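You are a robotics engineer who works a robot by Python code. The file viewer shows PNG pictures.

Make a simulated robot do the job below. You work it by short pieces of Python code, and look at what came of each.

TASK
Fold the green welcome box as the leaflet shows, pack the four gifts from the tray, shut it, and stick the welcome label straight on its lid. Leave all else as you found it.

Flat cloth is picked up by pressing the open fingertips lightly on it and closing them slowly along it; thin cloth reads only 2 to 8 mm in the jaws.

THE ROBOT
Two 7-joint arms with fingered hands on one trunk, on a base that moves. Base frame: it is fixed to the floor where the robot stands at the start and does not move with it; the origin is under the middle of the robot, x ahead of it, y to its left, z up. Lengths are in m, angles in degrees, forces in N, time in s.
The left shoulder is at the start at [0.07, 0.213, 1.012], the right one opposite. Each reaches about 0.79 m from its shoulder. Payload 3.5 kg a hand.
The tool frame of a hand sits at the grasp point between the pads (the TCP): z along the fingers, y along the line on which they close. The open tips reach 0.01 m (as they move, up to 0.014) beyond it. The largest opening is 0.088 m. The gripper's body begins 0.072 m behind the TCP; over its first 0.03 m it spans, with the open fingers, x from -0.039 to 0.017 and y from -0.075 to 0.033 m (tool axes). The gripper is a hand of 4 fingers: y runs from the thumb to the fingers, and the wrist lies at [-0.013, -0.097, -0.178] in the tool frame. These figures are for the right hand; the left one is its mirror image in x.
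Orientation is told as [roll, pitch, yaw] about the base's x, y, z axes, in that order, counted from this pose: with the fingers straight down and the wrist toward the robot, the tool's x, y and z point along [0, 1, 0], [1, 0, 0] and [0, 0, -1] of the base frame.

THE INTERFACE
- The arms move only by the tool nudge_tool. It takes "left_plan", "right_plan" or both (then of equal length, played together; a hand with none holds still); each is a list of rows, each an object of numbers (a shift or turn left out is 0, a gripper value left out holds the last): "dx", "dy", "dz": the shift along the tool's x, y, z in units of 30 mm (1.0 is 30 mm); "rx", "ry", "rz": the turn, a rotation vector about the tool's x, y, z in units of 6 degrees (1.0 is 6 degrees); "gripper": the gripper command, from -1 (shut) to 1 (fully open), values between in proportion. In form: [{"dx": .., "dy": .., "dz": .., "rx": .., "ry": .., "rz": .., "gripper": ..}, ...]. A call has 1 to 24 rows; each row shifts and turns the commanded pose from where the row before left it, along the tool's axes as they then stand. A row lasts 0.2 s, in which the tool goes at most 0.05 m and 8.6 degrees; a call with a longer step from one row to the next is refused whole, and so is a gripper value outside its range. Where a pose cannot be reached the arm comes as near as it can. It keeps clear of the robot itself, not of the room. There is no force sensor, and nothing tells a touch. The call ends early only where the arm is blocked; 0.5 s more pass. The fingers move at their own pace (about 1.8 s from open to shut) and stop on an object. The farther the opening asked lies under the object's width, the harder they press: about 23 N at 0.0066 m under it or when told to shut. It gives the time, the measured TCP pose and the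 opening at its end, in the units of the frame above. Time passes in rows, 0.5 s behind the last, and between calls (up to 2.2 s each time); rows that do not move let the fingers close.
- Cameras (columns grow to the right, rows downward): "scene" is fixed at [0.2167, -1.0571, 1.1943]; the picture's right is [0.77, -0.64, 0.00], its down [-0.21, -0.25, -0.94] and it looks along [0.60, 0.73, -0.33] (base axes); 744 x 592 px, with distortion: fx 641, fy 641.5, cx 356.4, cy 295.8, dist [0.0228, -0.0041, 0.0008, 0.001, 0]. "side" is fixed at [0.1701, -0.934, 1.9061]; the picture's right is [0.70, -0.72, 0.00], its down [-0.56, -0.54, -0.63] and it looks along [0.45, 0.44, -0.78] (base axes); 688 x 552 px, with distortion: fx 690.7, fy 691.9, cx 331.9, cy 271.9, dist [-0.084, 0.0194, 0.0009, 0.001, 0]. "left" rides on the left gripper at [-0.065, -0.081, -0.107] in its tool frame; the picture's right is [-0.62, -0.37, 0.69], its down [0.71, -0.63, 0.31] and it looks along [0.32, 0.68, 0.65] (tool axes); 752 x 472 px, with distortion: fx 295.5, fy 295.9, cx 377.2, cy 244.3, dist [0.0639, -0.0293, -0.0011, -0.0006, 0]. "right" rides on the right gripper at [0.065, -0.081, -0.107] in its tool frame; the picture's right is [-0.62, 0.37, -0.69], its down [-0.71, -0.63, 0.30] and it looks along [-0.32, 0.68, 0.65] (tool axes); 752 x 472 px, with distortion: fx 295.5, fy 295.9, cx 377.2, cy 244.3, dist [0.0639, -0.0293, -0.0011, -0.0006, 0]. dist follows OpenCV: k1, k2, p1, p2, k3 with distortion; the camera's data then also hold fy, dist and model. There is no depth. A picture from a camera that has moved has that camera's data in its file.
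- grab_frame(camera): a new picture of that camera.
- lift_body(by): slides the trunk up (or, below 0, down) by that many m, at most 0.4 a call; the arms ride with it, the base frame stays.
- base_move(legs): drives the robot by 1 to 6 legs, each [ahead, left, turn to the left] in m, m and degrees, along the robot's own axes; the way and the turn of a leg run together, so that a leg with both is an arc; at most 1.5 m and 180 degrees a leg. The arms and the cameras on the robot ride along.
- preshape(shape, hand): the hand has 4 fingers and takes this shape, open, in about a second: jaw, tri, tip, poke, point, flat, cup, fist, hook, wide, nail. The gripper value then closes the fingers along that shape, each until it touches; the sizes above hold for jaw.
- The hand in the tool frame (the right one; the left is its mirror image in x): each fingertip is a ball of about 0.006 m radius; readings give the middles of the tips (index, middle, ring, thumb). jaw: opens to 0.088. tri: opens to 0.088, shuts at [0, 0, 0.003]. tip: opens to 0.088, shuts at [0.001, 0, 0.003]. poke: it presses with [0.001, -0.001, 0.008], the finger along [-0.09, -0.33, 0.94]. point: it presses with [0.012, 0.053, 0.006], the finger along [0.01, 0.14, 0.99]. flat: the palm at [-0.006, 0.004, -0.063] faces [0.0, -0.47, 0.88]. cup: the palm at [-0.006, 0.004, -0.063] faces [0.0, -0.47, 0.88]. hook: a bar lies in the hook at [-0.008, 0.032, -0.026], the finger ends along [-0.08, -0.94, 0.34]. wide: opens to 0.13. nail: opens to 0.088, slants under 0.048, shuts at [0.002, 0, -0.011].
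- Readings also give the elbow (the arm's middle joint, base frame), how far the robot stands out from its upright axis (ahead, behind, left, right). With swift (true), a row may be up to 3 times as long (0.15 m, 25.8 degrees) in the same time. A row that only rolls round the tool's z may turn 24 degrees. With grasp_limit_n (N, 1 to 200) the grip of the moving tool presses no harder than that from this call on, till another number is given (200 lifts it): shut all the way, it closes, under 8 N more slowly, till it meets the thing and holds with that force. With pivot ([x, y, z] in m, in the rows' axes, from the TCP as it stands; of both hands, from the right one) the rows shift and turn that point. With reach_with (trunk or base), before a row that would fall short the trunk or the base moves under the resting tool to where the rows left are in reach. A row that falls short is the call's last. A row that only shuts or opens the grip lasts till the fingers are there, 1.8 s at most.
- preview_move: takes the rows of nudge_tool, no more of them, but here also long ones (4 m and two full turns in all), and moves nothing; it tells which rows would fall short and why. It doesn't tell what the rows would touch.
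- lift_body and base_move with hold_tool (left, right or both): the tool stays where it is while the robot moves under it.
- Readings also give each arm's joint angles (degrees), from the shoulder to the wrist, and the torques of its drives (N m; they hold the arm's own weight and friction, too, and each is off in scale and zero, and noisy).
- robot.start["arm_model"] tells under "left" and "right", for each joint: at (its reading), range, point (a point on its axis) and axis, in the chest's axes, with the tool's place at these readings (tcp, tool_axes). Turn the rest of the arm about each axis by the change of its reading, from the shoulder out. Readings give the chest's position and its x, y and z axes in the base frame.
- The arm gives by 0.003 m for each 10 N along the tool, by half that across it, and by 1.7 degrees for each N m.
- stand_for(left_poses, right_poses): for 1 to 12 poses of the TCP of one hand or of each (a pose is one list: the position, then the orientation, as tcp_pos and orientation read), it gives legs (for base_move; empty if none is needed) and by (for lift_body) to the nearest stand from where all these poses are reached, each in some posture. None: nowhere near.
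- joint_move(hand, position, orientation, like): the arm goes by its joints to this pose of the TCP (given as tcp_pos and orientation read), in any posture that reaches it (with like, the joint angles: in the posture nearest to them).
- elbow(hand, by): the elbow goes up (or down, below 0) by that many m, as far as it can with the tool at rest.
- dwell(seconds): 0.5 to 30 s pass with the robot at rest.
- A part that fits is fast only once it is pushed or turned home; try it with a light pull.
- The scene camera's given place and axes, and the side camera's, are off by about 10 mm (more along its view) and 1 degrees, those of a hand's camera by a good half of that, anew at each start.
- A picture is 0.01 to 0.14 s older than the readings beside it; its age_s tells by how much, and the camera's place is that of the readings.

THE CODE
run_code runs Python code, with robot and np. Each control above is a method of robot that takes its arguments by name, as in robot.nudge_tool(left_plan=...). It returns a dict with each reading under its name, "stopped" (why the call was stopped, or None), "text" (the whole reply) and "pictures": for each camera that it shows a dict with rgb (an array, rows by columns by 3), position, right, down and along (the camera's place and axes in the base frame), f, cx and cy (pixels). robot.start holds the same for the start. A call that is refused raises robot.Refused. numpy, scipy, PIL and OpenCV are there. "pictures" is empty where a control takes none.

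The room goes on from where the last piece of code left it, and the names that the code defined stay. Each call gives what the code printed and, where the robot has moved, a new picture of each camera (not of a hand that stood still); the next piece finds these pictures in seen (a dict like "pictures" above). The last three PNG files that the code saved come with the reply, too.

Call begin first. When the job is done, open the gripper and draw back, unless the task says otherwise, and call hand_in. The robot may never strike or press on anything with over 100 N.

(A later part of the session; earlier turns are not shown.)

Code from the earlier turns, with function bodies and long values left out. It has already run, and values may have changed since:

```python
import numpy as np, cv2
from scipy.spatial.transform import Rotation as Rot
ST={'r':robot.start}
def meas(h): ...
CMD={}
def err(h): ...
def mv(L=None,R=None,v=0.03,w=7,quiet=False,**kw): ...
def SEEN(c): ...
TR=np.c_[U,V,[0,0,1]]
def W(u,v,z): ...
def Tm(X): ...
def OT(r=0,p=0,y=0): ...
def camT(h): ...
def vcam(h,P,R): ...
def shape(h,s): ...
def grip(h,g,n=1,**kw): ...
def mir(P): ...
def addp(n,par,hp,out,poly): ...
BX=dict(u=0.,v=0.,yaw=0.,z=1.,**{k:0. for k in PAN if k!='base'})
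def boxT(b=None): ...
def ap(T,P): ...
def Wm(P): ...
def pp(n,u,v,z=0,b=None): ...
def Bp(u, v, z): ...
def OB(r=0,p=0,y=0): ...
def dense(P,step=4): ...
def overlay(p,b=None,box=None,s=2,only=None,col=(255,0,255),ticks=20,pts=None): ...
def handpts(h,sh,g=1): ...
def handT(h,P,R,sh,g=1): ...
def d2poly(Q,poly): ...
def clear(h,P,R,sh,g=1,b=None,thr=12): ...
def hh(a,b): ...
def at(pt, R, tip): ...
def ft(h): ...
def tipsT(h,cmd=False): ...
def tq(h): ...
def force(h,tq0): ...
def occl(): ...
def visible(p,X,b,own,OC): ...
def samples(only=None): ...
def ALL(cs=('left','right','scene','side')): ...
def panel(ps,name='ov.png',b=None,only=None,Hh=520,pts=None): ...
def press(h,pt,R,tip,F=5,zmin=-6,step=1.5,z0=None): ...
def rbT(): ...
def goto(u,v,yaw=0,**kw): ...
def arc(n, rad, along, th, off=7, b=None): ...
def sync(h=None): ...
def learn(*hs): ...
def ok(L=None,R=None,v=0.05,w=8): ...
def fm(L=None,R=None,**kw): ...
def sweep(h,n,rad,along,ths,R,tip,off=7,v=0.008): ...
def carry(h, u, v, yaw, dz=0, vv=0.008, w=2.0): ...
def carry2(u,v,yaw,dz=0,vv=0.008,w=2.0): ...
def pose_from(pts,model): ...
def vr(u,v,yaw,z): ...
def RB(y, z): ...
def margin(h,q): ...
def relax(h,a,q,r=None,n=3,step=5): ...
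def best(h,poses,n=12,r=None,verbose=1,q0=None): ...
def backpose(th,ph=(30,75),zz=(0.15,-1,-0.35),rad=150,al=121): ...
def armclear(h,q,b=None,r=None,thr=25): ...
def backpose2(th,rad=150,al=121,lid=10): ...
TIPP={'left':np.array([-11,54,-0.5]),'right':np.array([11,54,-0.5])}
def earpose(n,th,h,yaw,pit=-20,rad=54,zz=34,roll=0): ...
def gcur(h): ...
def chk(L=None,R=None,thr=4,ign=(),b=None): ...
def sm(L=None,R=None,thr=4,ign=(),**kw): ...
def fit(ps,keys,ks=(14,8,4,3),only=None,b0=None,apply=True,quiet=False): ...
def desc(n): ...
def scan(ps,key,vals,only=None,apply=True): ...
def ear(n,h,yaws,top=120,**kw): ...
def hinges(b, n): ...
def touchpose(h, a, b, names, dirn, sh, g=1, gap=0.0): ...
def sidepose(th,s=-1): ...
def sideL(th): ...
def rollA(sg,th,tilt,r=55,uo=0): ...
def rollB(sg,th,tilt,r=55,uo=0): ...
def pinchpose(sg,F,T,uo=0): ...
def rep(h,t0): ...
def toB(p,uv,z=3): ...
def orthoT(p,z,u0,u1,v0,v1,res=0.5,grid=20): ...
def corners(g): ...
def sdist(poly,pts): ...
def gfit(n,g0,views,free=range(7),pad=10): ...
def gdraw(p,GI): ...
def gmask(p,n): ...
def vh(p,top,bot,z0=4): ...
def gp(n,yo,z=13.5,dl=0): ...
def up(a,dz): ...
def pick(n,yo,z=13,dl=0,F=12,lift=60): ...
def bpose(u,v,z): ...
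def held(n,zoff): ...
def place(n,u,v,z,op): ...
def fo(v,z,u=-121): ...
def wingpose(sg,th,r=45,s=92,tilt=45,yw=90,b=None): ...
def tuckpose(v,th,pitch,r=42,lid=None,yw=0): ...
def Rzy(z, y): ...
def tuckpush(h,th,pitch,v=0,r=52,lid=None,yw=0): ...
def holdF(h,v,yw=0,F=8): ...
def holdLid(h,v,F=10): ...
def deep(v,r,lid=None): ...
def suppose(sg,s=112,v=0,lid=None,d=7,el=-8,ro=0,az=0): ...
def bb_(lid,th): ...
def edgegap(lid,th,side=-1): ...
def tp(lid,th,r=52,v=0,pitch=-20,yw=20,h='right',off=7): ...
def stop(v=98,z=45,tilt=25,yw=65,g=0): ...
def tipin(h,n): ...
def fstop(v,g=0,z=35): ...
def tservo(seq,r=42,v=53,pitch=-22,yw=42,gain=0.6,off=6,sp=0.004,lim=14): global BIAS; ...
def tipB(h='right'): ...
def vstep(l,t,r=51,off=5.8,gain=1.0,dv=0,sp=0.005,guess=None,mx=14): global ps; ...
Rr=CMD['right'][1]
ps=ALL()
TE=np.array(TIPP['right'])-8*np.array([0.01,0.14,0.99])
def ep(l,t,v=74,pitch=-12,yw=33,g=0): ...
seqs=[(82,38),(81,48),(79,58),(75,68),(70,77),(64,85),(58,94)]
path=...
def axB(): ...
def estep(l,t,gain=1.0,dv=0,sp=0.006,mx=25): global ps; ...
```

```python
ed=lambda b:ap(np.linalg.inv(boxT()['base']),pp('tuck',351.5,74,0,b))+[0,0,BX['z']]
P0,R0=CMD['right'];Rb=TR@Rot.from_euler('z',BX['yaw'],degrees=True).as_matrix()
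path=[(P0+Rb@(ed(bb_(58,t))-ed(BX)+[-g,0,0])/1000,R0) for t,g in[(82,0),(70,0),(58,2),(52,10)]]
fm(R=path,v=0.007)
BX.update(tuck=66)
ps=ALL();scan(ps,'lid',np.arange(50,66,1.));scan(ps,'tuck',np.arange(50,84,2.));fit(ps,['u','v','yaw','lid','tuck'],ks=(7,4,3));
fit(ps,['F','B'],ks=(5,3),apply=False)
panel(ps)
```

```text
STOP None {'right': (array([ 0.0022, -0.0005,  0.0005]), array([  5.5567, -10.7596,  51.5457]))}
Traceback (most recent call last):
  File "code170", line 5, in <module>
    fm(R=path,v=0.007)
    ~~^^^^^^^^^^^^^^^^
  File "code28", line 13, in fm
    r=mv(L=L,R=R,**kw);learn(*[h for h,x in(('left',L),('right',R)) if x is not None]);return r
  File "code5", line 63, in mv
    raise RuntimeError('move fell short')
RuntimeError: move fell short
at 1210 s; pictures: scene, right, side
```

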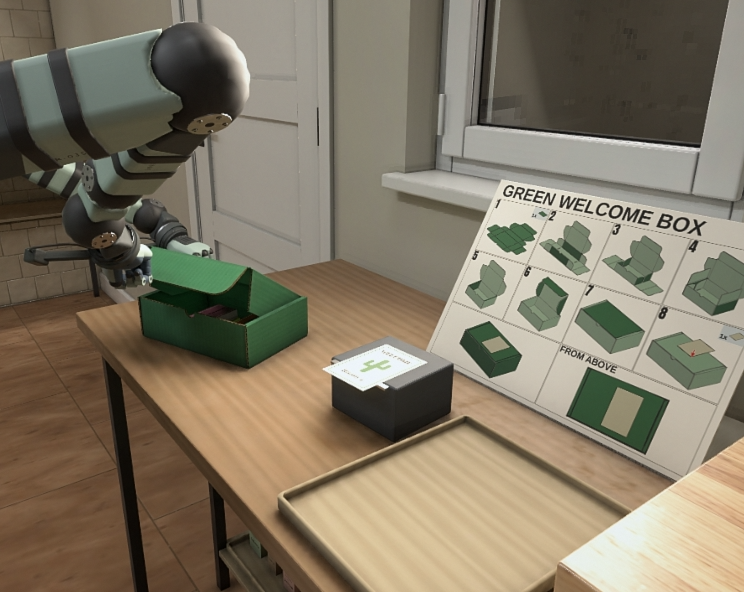

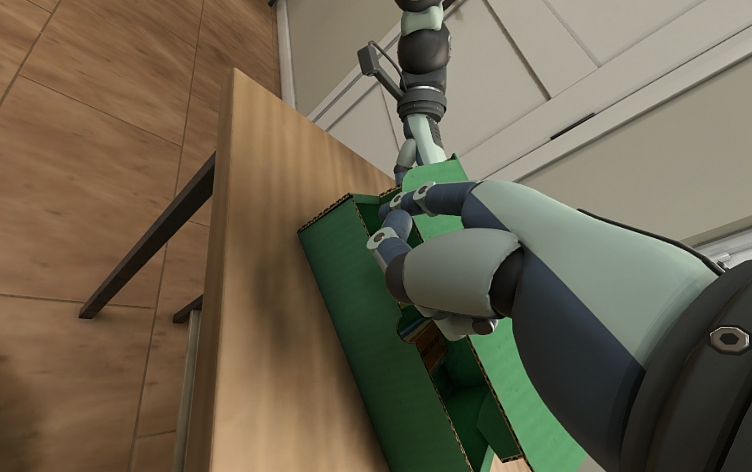

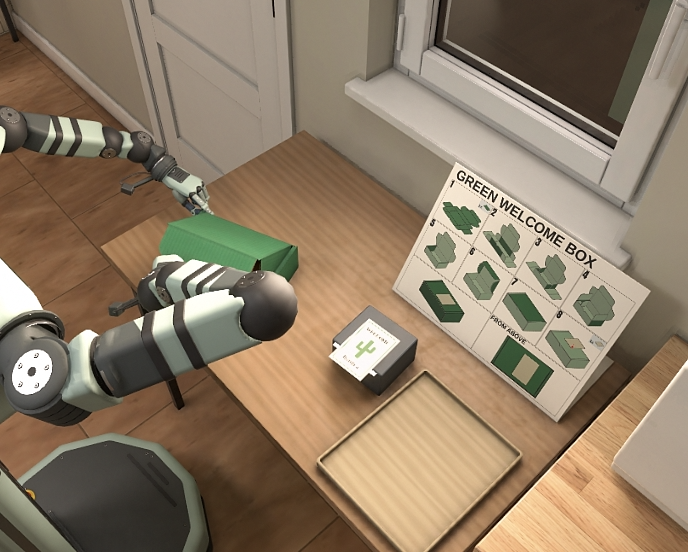

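```python
import types
users={}
for n,f in list(globals().items()):
    if isinstance(f,types.FunctionType):
        for nm in ('R0','P0','Rb','T','TE','V','Rr','Rl','qL','pL','bl','br'):
            if nm in f.__code__.co_names: users.setdefault(nm,[]).append(n)
print(users)
R0=np.array([[0,1,0],[1,0,0],[0,0,-1]],float).T
sync('right')
print(Rot.from_matrix(CMD['right'][1]@R0.T).as_euler('xyz',degrees=True),ST['r']['right_orientation'],err('left'),err('right'))
```

```text
{'T': ['proj', 'OofR', 'fk', 'chest', 'fkw', 'mkrows', 'interp', 'build', 'err', 'ik', 'fix', 'camT', 'vcam', 'ap', 'Wm', 'handT', 'tipsT', 'force', 'visible', 'fit', 'relax', 'sdist', 'gfit', 'held', 'axB'], 'R0': ['RofO', 'OofR'], 'TE': ['ep']}
[  0.3 -11.7  51.7] [0.3, -11.7, 51.7] (array([-0.0005, -0.    ,  0.0003]), array([ 0.2584,  0.0659, -0.0002])) (array([0., 0., 0.]), array([0., 0., 0.]))
at 1210 s; pictures: none, as the robot has not moved
```

```python
BX.update(tuck=66)
ps=ALL();scan(ps,'lid',np.arange(50,68,1.));scan(ps,'tuck',np.arange(50,84,2.));fit(ps,['u','v','yaw','lid','tuck'],ks=(7,4,3));
fit(ps,['F','B'],ks=(5,3),apply=False)
fit(ps[1:2],['u','z','F','lid','tuck'],ks=(5,3),apply=False)
panel(ps)
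print(tipB(),tipB('left'))
```

```text
scan lid 56.0 {'left': (60.0, 11.2), 'right': (66.0, 16.3), 'scene': (56.0, 100.0), 'side': (57.0, 40.2)}
scan tuck 64.0 {'left': (50.0, 0.0), 'right': (64.0, 8.6), 'scene': (64.0, 17.6), 'side': (50.0, 1.1)}
fit {'u': '-19.4±0.2', 'v': '-3.9±0.2', 'yaw': '21.5±0.1', 'lid': '56.0±0.1', 'tuck': '63.0±0.7'} rms 0.75
fit {'F': '89.4±0.6', 'B': '89.5±0.1'} rms 0.77
fit {'u': '-22.7±0.3', 'z': '1.0±0.3', 'F': '90.9±0.7', 'lid': '56.7±0.2', 'tuck': '59.9±0.9'} rms 0.52
[-115.6058   74.2872  112.1556] [78.0582 94.6552 44.3197]
at 1210 s; pictures: ov.png
```

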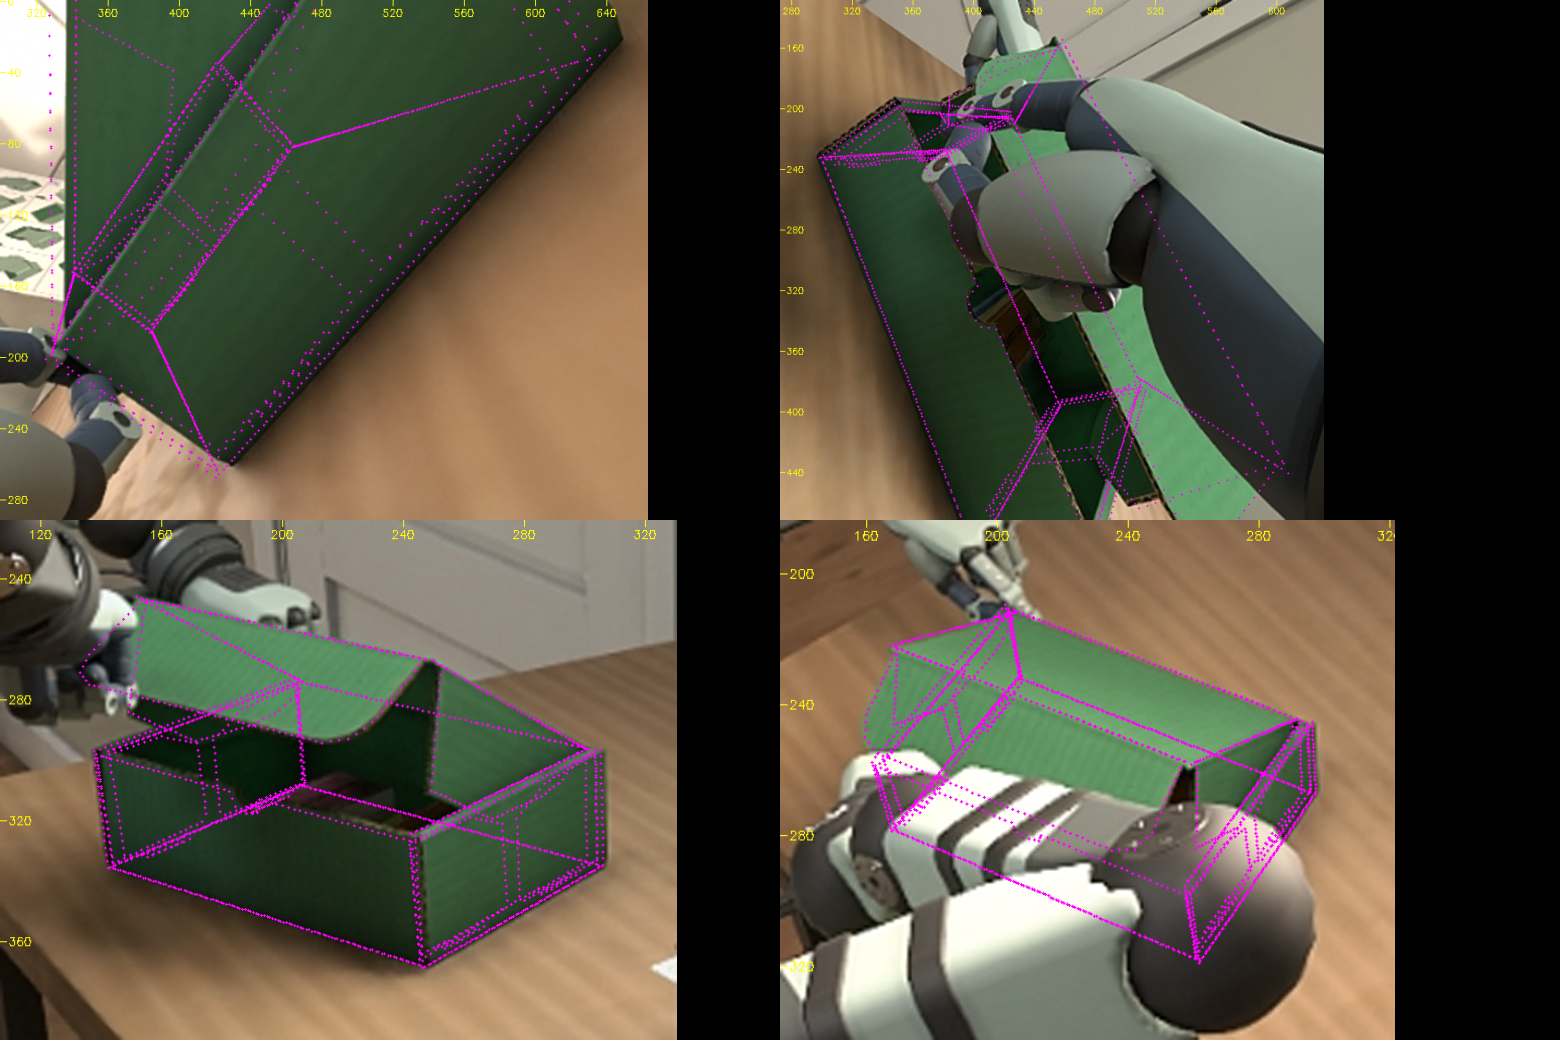

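```python
def fstep(l,t,gain=1.0,dv=0,sp=0.006,mx=25):
    global ps
    r=tipin('right','tuck')[0]
    ed=lambda b:ap(np.linalg.inv(boxT()['base']),pp('tuck',r,74,-7,b))+[0,0,BX['z']]
    d=ed(bb_(l,t))-ed(BX);d[1]=dv;d*=gain;n=np.linalg.norm(d)
    if n>mx:d*=mx/n
    dw=TR@Rot.from_euler('z',BX['yaw'],degrees=True).as_matrix()@d/1000
    fm(R=(CMD['right'][0]+dw,CMD['right'][1]),v=sp,quiet=True)
    BX['lid'],BX['tuck']=l,t-1
    ps=ALL();fit(ps,['u','v','yaw','lid','tuck'],ks=(7,4,3),quiet=True)
    er=err('right');e2=ap(np.linalg.inv(boxT()['base']),pp('tuck',351.5,0,0))+[0,0,BX['z']]
    print((l,t),'->',{k:round(BX[k],1) for k in('u','v','yaw','lid','tuck')},'r,v,off',np.round(tipin('right','tuck')-[288.5,0,0],1),'tipB',np.round(tipB(),1),'edge',np.round(e2[[0,2]],1),'err',round(np.linalg.norm(er[0])*1000,1),np.round(np.linalg.norm(er[1]),1))
BX['tuck']=61
path=[at(Bp(-125,74,135),OB(0,-18,33),TIPP['right']),tp(56,61,47,74,-22,33,off=22),tp(56,61,47,74,-22,33,off=7)]
print(chk(R=path[:2],thr=3))
allp=path+[tp(l,t,46,74,-22,33) for l,t in[(57,72),(58,83),(59,94),(60,104),(68,104)]]
print(ok(R=allp));best('right',allp,q0=ST['r']['right_joint angles'])
fm(R=path,v=0.01)
for l,t in[(57,74),(58,86),(59,97)]: fstep(l,t)
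panel(ps)
```

```text
{}
True
  right none
right [0.555, -0.1428, 0.8797] [-0.2, -22.4, 51.4] gap 0.0806 err mm [-1.2  1.6  0.4] deg [ 0.2 -0.4  0.1]
(57, 74) -> {'u': -19.3, 'v': -4.0, 'yaw': 21.6, 'lid': 61.4, 'tuck': 64.5} r,v,off [39.  75.2 -7.7] tipB [-88.3  75.2 123.9] edge [-103.4  103.7] err 0.7 0.1
(58, 86) -> {'u': -18.7, 'v': -4.3, 'yaw': 21.7, 'lid': 66.1, 'tuck': 68.0} r,v,off [20.1 76.3 -7.4] tipB [-77.1  76.3 121. ] edge [-103.   86.] err 0.5 0.1
(59, 97) -> {'u': -18.3, 'v': -4.5, 'yaw': 22.0, 'lid': 65.5, 'tuck': 72.3} r,v,off [ 6.2 75.1 -5. ] tipB [-64.7  75.1 129.7] edge [-99.5  84.6] err 1.3 0.2
at 1215 s; pictures: scene, right, left, side, ov.png
```

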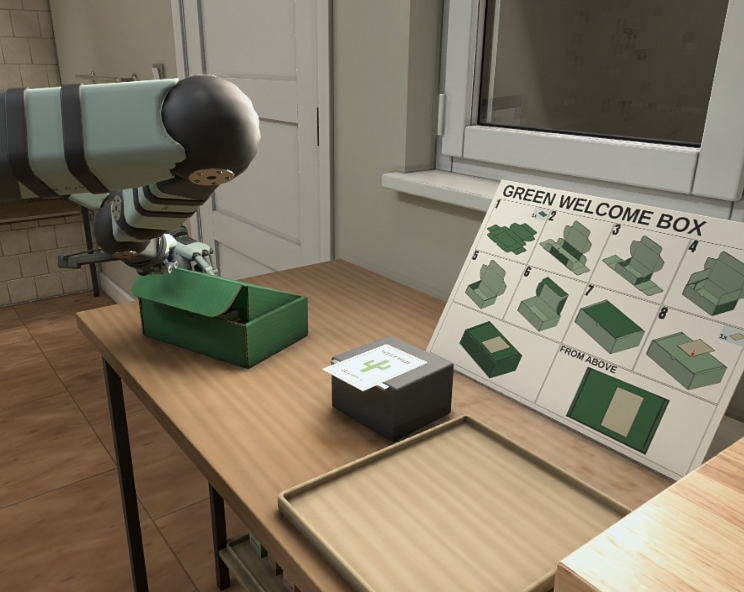

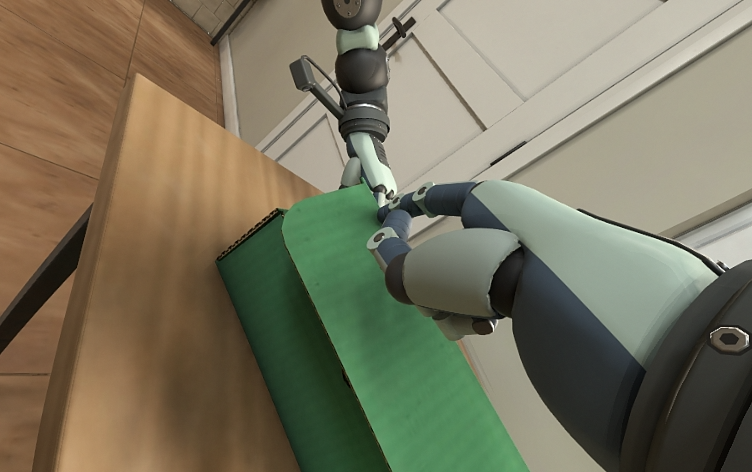

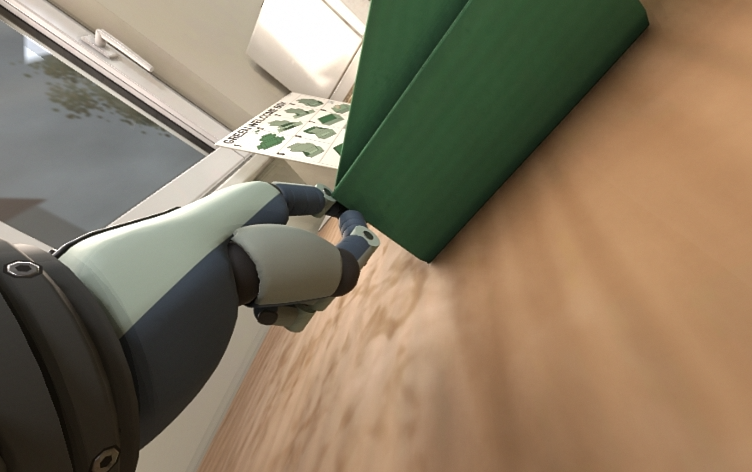

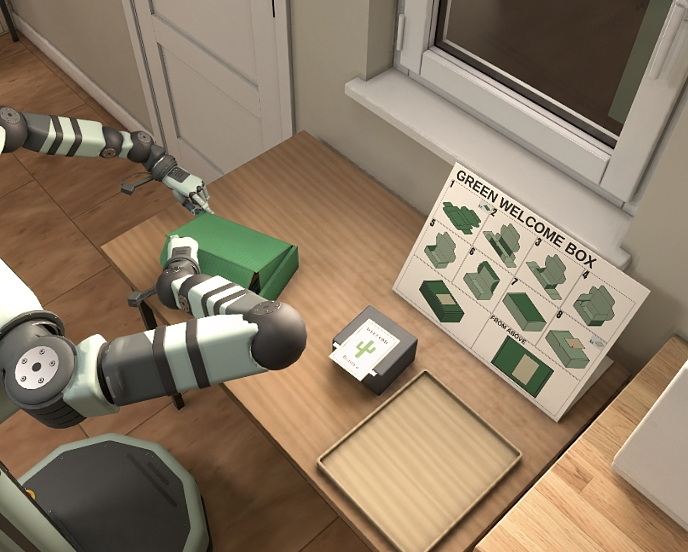

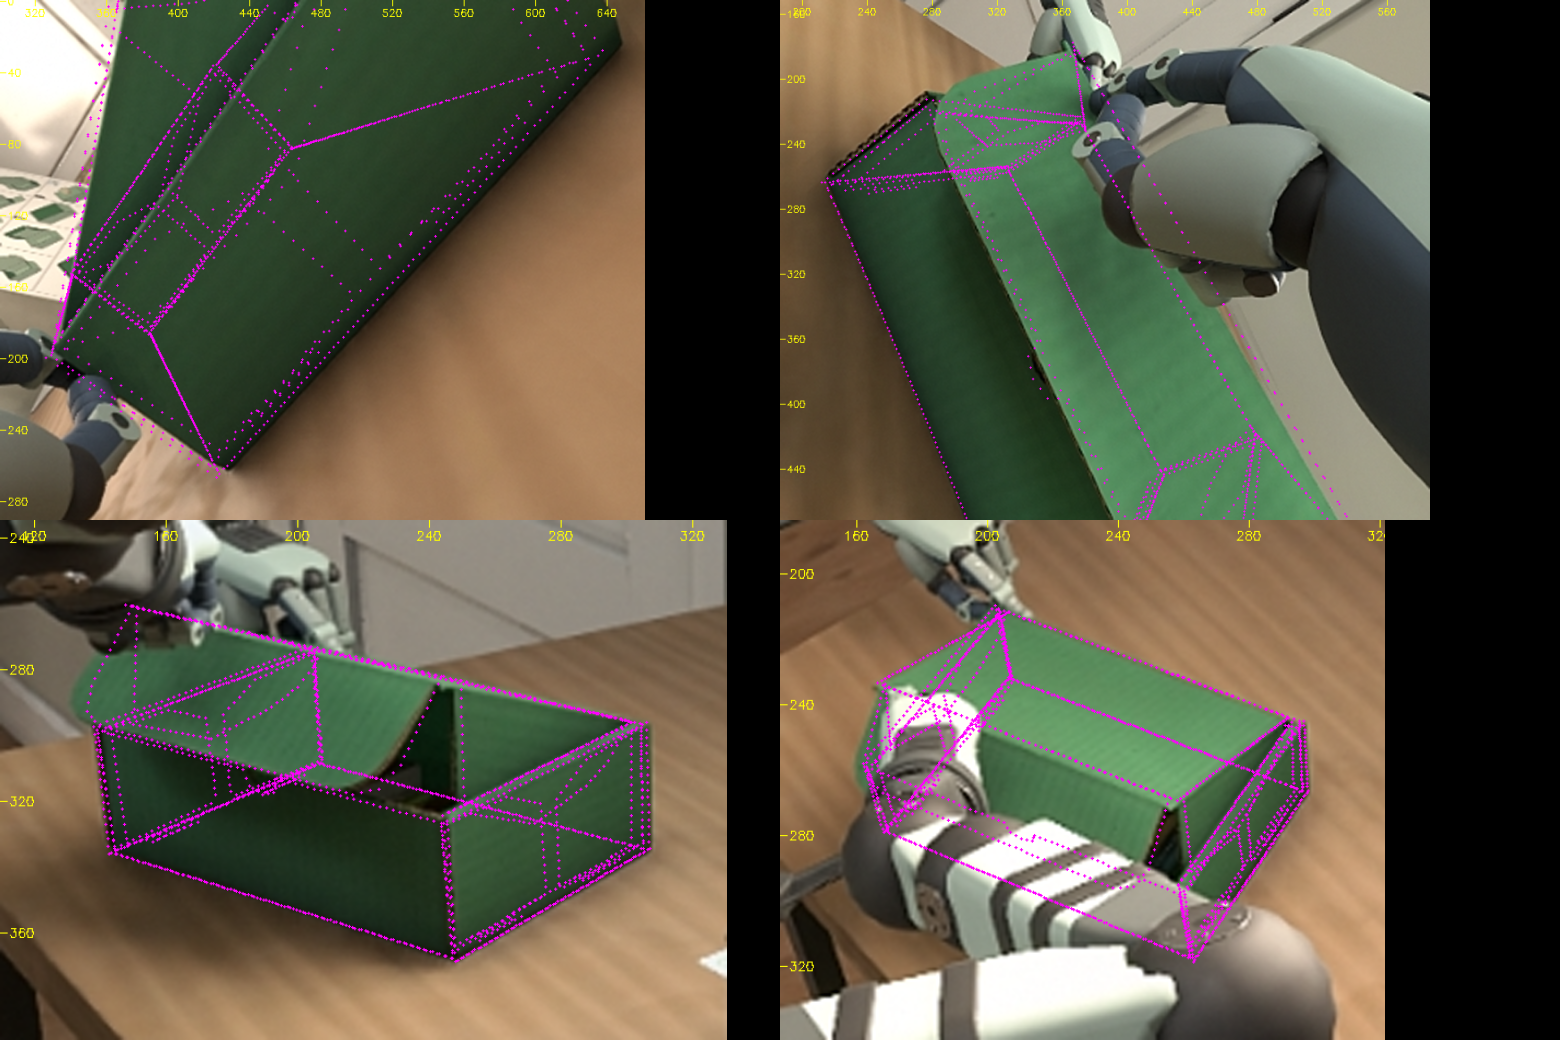

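```python
Rr=CMD['right'][1]
fm(R=[at(Bp(-80,74,150),Rr,TIPP['right']),at(Bp(-110,74,155),Rr,TIPP['right']),at(Bp(-132,74,135),OB(0,-14,33),TIPP['right'])],v=0.012)
BX.update(tuck=61,lid=62)
ps=ALL();scan(ps,'lid',np.arange(54,70,1.));scan(ps,'tuck',np.arange(50,74,2.));fit(ps,['u','v','yaw','lid','tuck'],ks=(6,4,3));
fit(ps[1:2],['u','lid','tuck'],ks=(5,3),apply=False)
panel(ps)
```

```text
PREVIEW ['right hand would fall short: row 4 (row 4: joint 4 at its end (1 is at the shoulder); short by 0.015 m and 4.0 degrees; the last pose is in reach with the trunk moved by 0.05 m; with reach_with the robot looks for a place from which the rows are in reach)']
Traceback (most recent call last):
  File "code174", line 3, in <module>
    fm(R=[at(Bp(-80,74,150),Rr,TIPP['right']),at(Bp(-110,74,155),Rr,TIPP['right']),at(Bp(-132,74,135),OB(0,-14,33),TIPP['right'])],v=0.012)
    ~~^^^^^^^^^^^^^^^^^^^^^^^^^^^^^^^^^^^^^^^^^^^^^^^^^^^^^^^^^^^^^^^^^^^^^^^^^^^^^^^^^^^^^^^^^^^^^^^^^^^^^^^^^^^^^^^^^^^^^^^^^^^^^^^^^^^^^
  File "code28", line 12, in fm
    if not ok(L,R): raise RuntimeError('not in reach; nothing moved')
                    ^^^^^^^^^^^^^^^^^^^^^^^^^^^^^^^^^^^^^^^^^^^^^^^^^
RuntimeError: not in reach; nothing moved
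at 1215 s; pictures: scene, side
```

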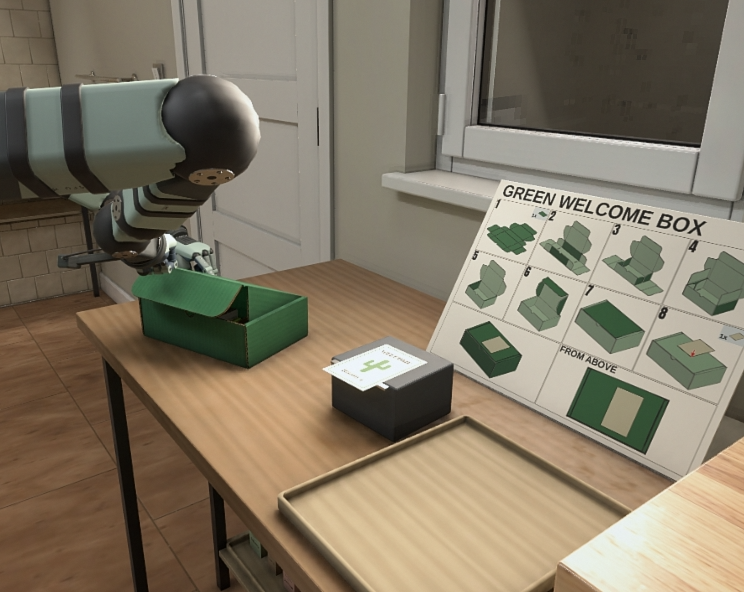

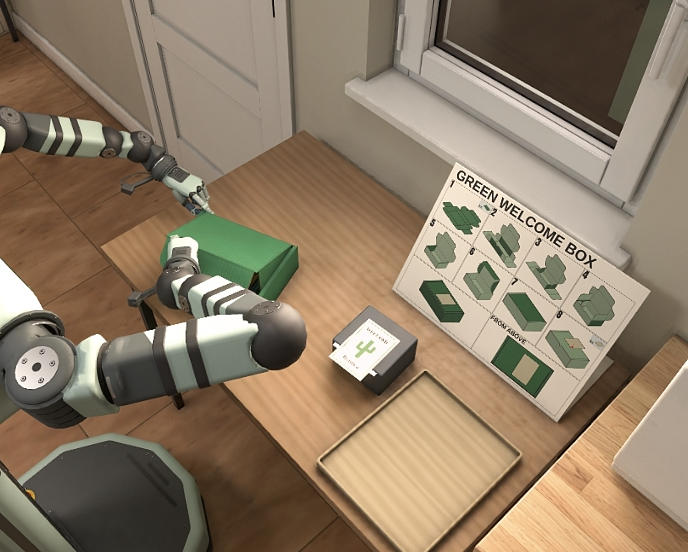

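```python
for yw in (33,42,50):
    path=[at(Bp(-78,74,144),OB(0,-22,35),TIPP['right']),at(Bp(-105,74,136),OB(0,-18,yw),TIPP['right']),at(Bp(-126,74,118),OB(0,-14,yw),TIPP['right'])]
    if ok(R=path): break
print(yw)
fm(R=path,v=0.012)
BX.update(tuck=61,lid=62)
ps=ALL();scan(ps,'lid',np.arange(54,70,1.));scan(ps,'tuck',np.arange(50,74,2.));fit(ps,['u','v','yaw','lid','tuck'],ks=(6,4,3));
fit(ps[1:2],['u','lid','tuck'],ks=(5,3),apply=False)
panel(ps)
```

```text
33
right [0.5209, -0.1578, 0.8662] [0.0, -14.2, 51.5] gap 0.0 err mm [-0.7  1.7 -1.1] deg [ 0.2 -0.1 -0.2]
scan lid 67.0 {'left': (69.0, 19.6), 'right': (68.0, 47.2), 'scene': (67.0, 144.8), 'side': (67.0, 45.5)}
scan tuck 64.0 {'left': (50.0, 0.0), 'right': (66.0, 9.7), 'scene': (62.0, 8.0), 'side': (50.0, 0.1)}
fit {'u': '-19.9±0.2', 'v': '-5.0±0.2', 'yaw': '22.5±0.1', 'lid': '65.8±0.1', 'tuck': '67.9±1.1'} rms 0.83
fit {'u': '-20.9±0.3', 'lid': '67.4±0.1', 'tuck': '61.9±0.8'} rms 0.46
at 1217 s; pictures: scene, right, left, side, ov.png
```

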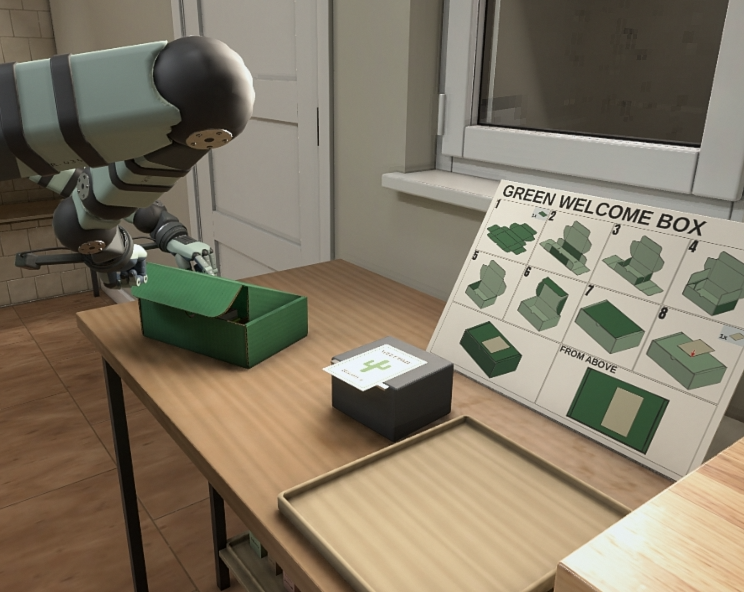

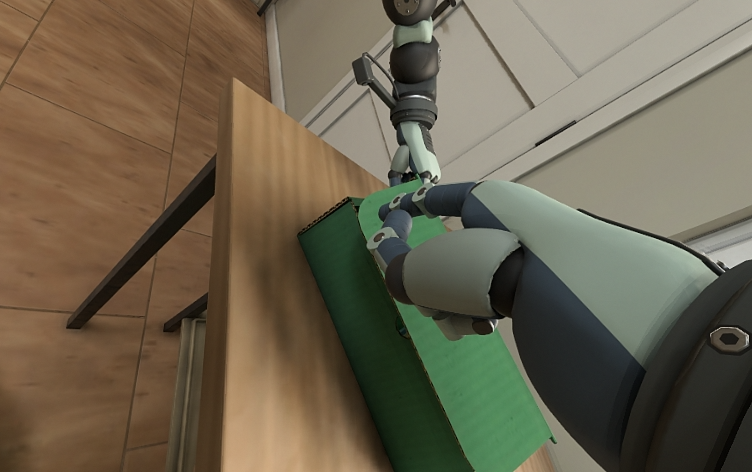

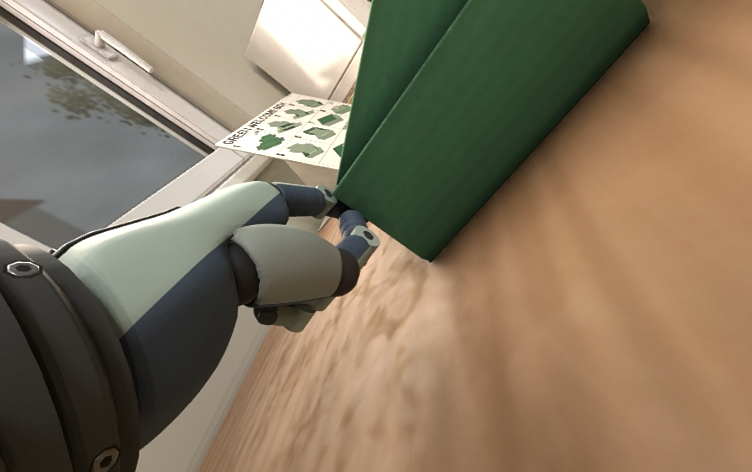

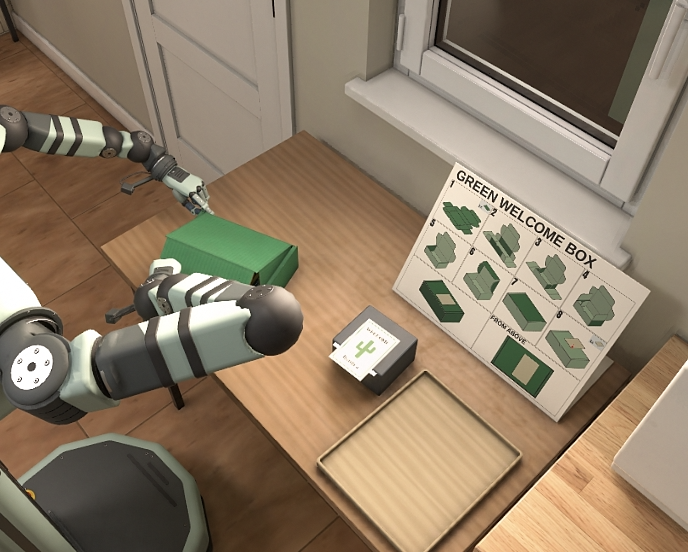

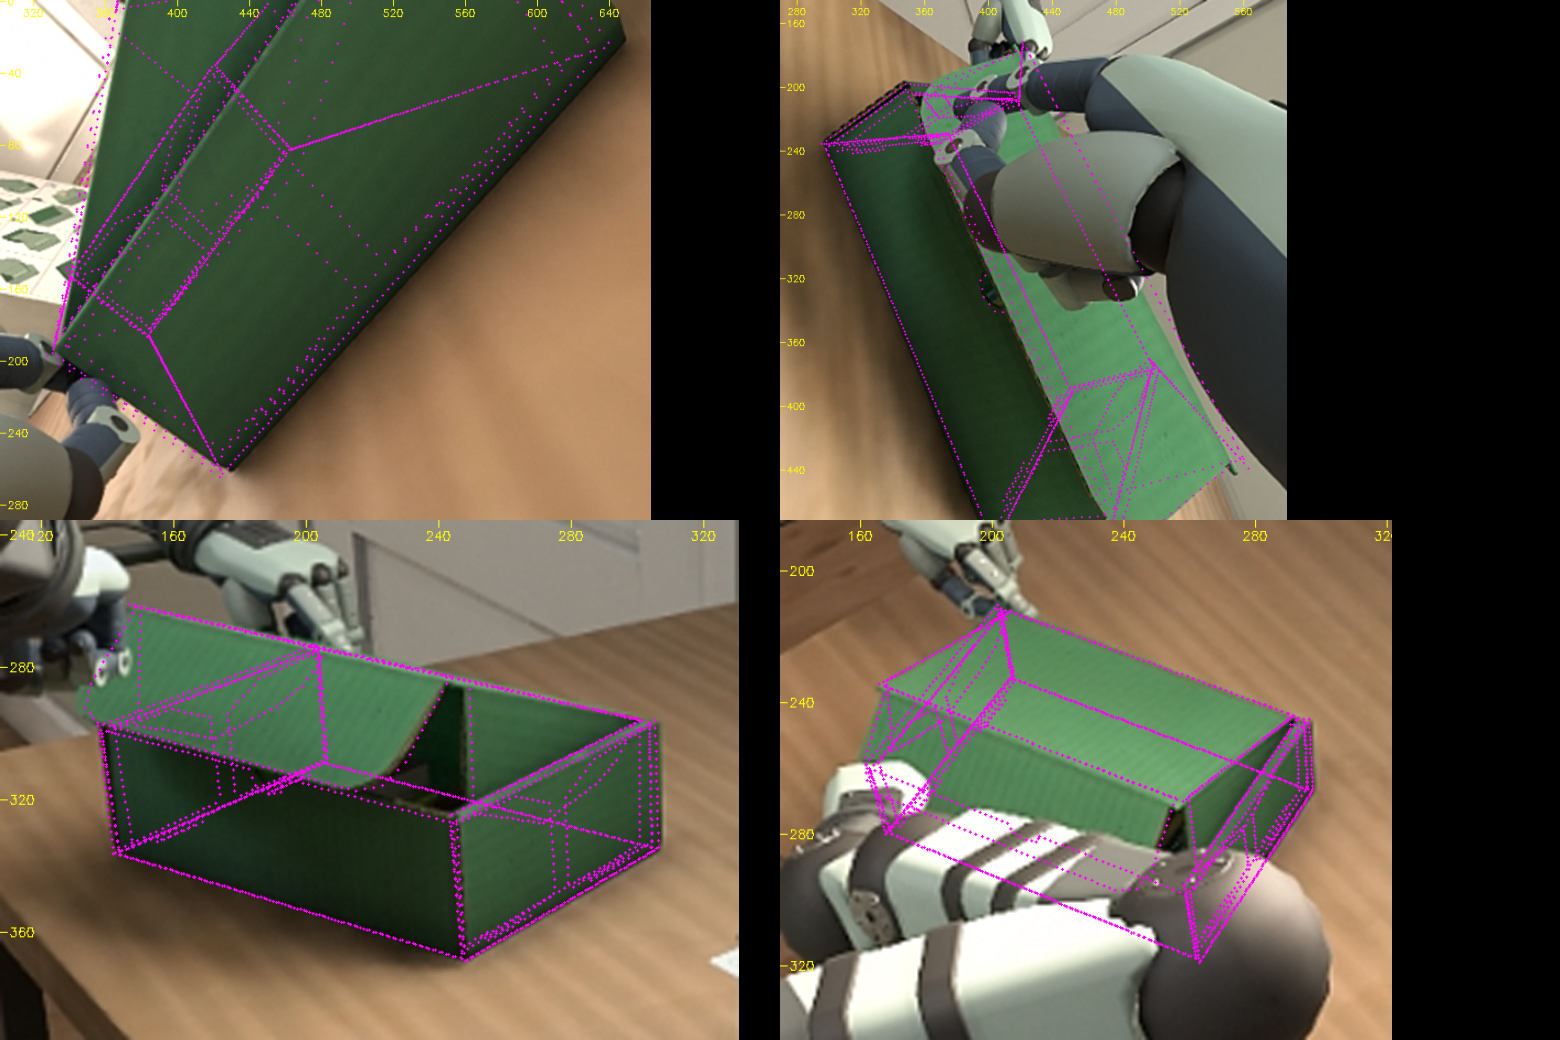

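```python
BX.update(lid=67.3,tuck=62,u=-21)
sm(R=[ep(67.3,62,g=16)],v=0.01,thr=2)
fm(R=[ep(67.3,62,g=2)],v=0.006)
path=[ep(l,t,g=-g) for l,t,g in[(65,72,1),(62,82,3),(59,92,4),(56,100,4)]]
fm(R=path,v=0.006)
BX.update(lid=56,tuck=100)
ps=ALL();fit(ps,['u','v','yaw','lid','tuck'],ks=(6,4,3));
b2=fit(ps[1:2],['u','lid','tuck'],ks=(5,3),apply=False)
print(axB(),ed(BX),ed(b2))
panel(ps)
```

```text
right [0.515, -0.159, 0.8301] [0.1, -12.1, 52.2] gap 0.0 err mm [-0.7  2.1  1.2] deg [0.1 0.  0.1]
right [0.5292, -0.1559, 0.8294] [0.1, -12.1, 52.2] gap 0.0 err mm [0.3 0.6 0.5] deg [0.1 0.  0.1]
right [0.5694, -0.1431, 0.8338] [0.1, -12.2, 52.3] gap 0.0805 err mm [ 0.1 -0.7 -2.4] deg [ 0.2 -0.   0.2]
fit {'u': '-16.1±0.2', 'v': '-2.1±0.2', 'yaw': '22.5±0.1', 'lid': '56.1±0.1', 'tuck': '95.0±1.5'} rms 0.75
fit {'u': '-16.8±0.3', 'lid': '56.1±0.2', 'tuck': '93.5±2.8'} rms 0.66
[-81.8573  71.7956  89.1004] [-75.8866  74.      96.9017] [-77.9899  74.2715  97.5354]
at 1221 s; pictures: scene, right, side, ov.png
```

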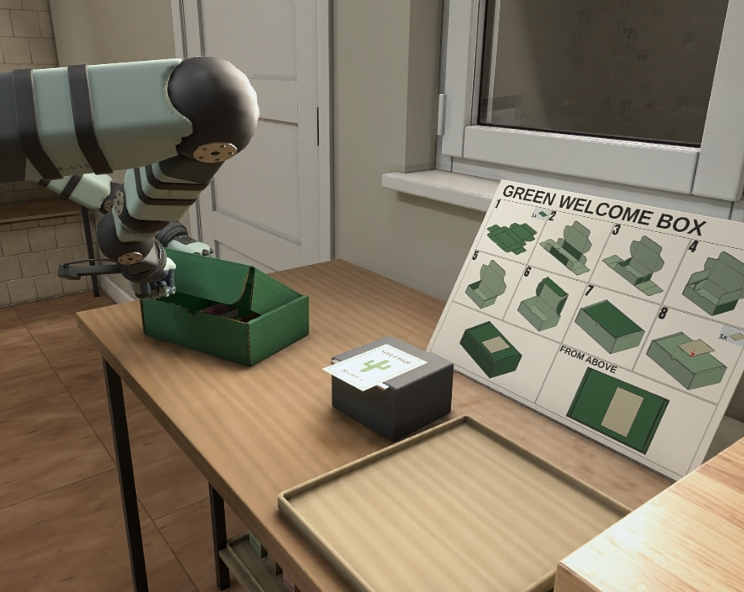

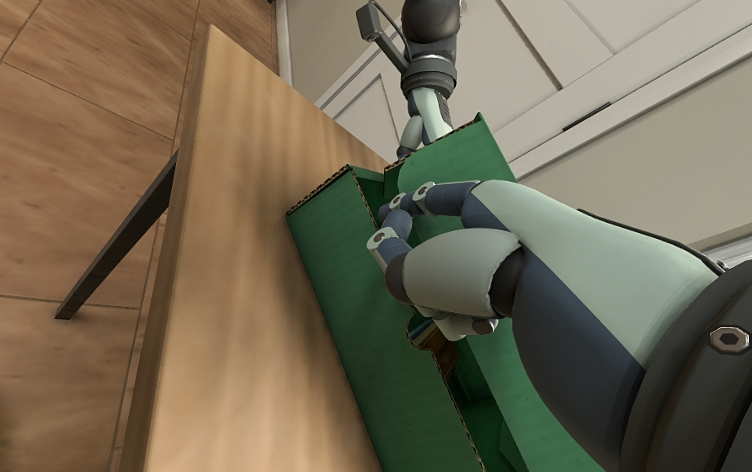

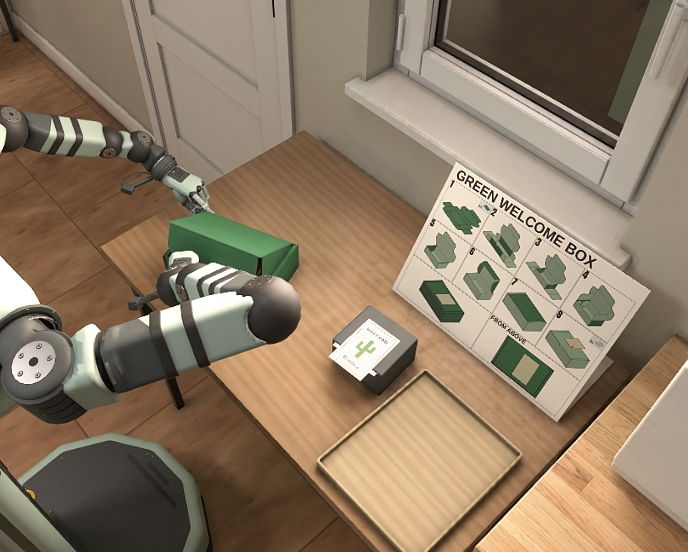

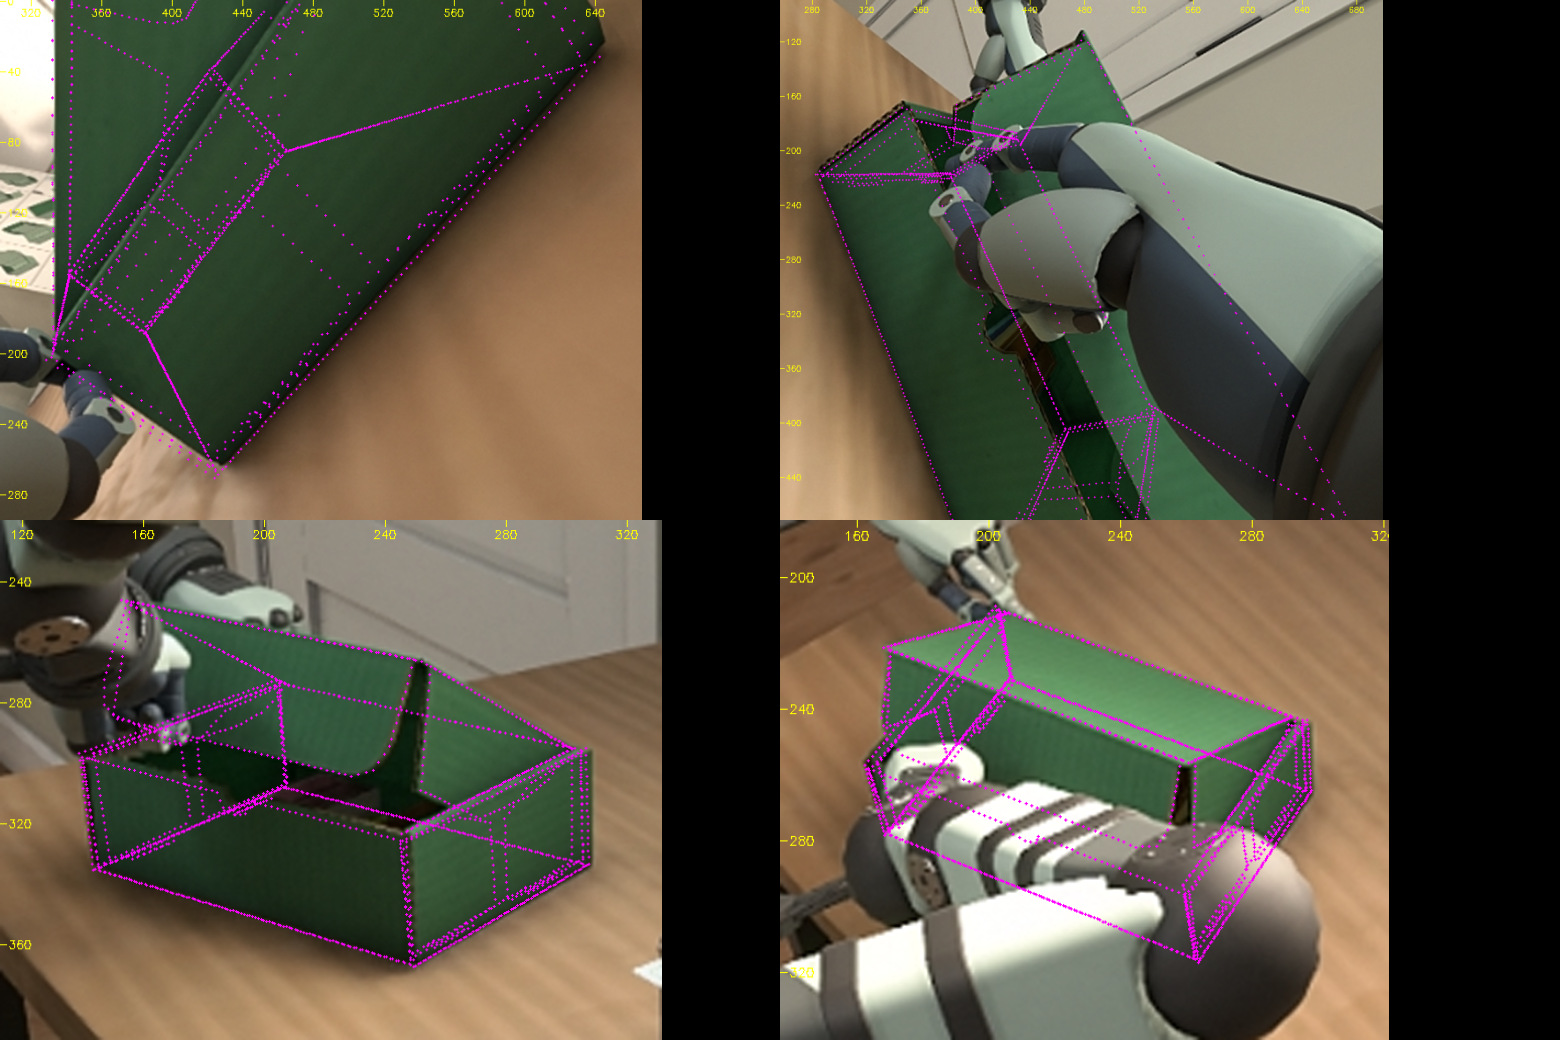

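```python
BX['tuck']=94
estep(55.5,102);estep(55,110)
panel(ps,'a.png')
print(ap(np.linalg.inv(boxT()['base']),tipsT('right')))
```

```text
(55.5, 102) -> {'u': -16.7, 'v': -2.9, 'yaw': 22.6, 'lid': 55.0, 'tuck': 100.3} axB [-73.9  73.3  88.4] edge [-70.2  74.   96.9] err 1.6 0.1 L [78.5 93.7 43.7]
(55, 110) -> {'u': -16.5, 'v': -3.5, 'yaw': 22.8, 'lid': 55.1, 'tuck': 106.8} axB [-62.1  73.9  86.1] edge [-63.6  74.   94. ] err 1.6 0.1 L [78.7 93.9 44. ]
[[ -59.8701   75.4687   77.5758]
 [-107.052    22.9003  112.4704]
 [-102.4896    9.5403  116.9599]
 [ -88.4022   60.3961   95.5856]]
at 1223 s; pictures: scene, right, side, a.png
```

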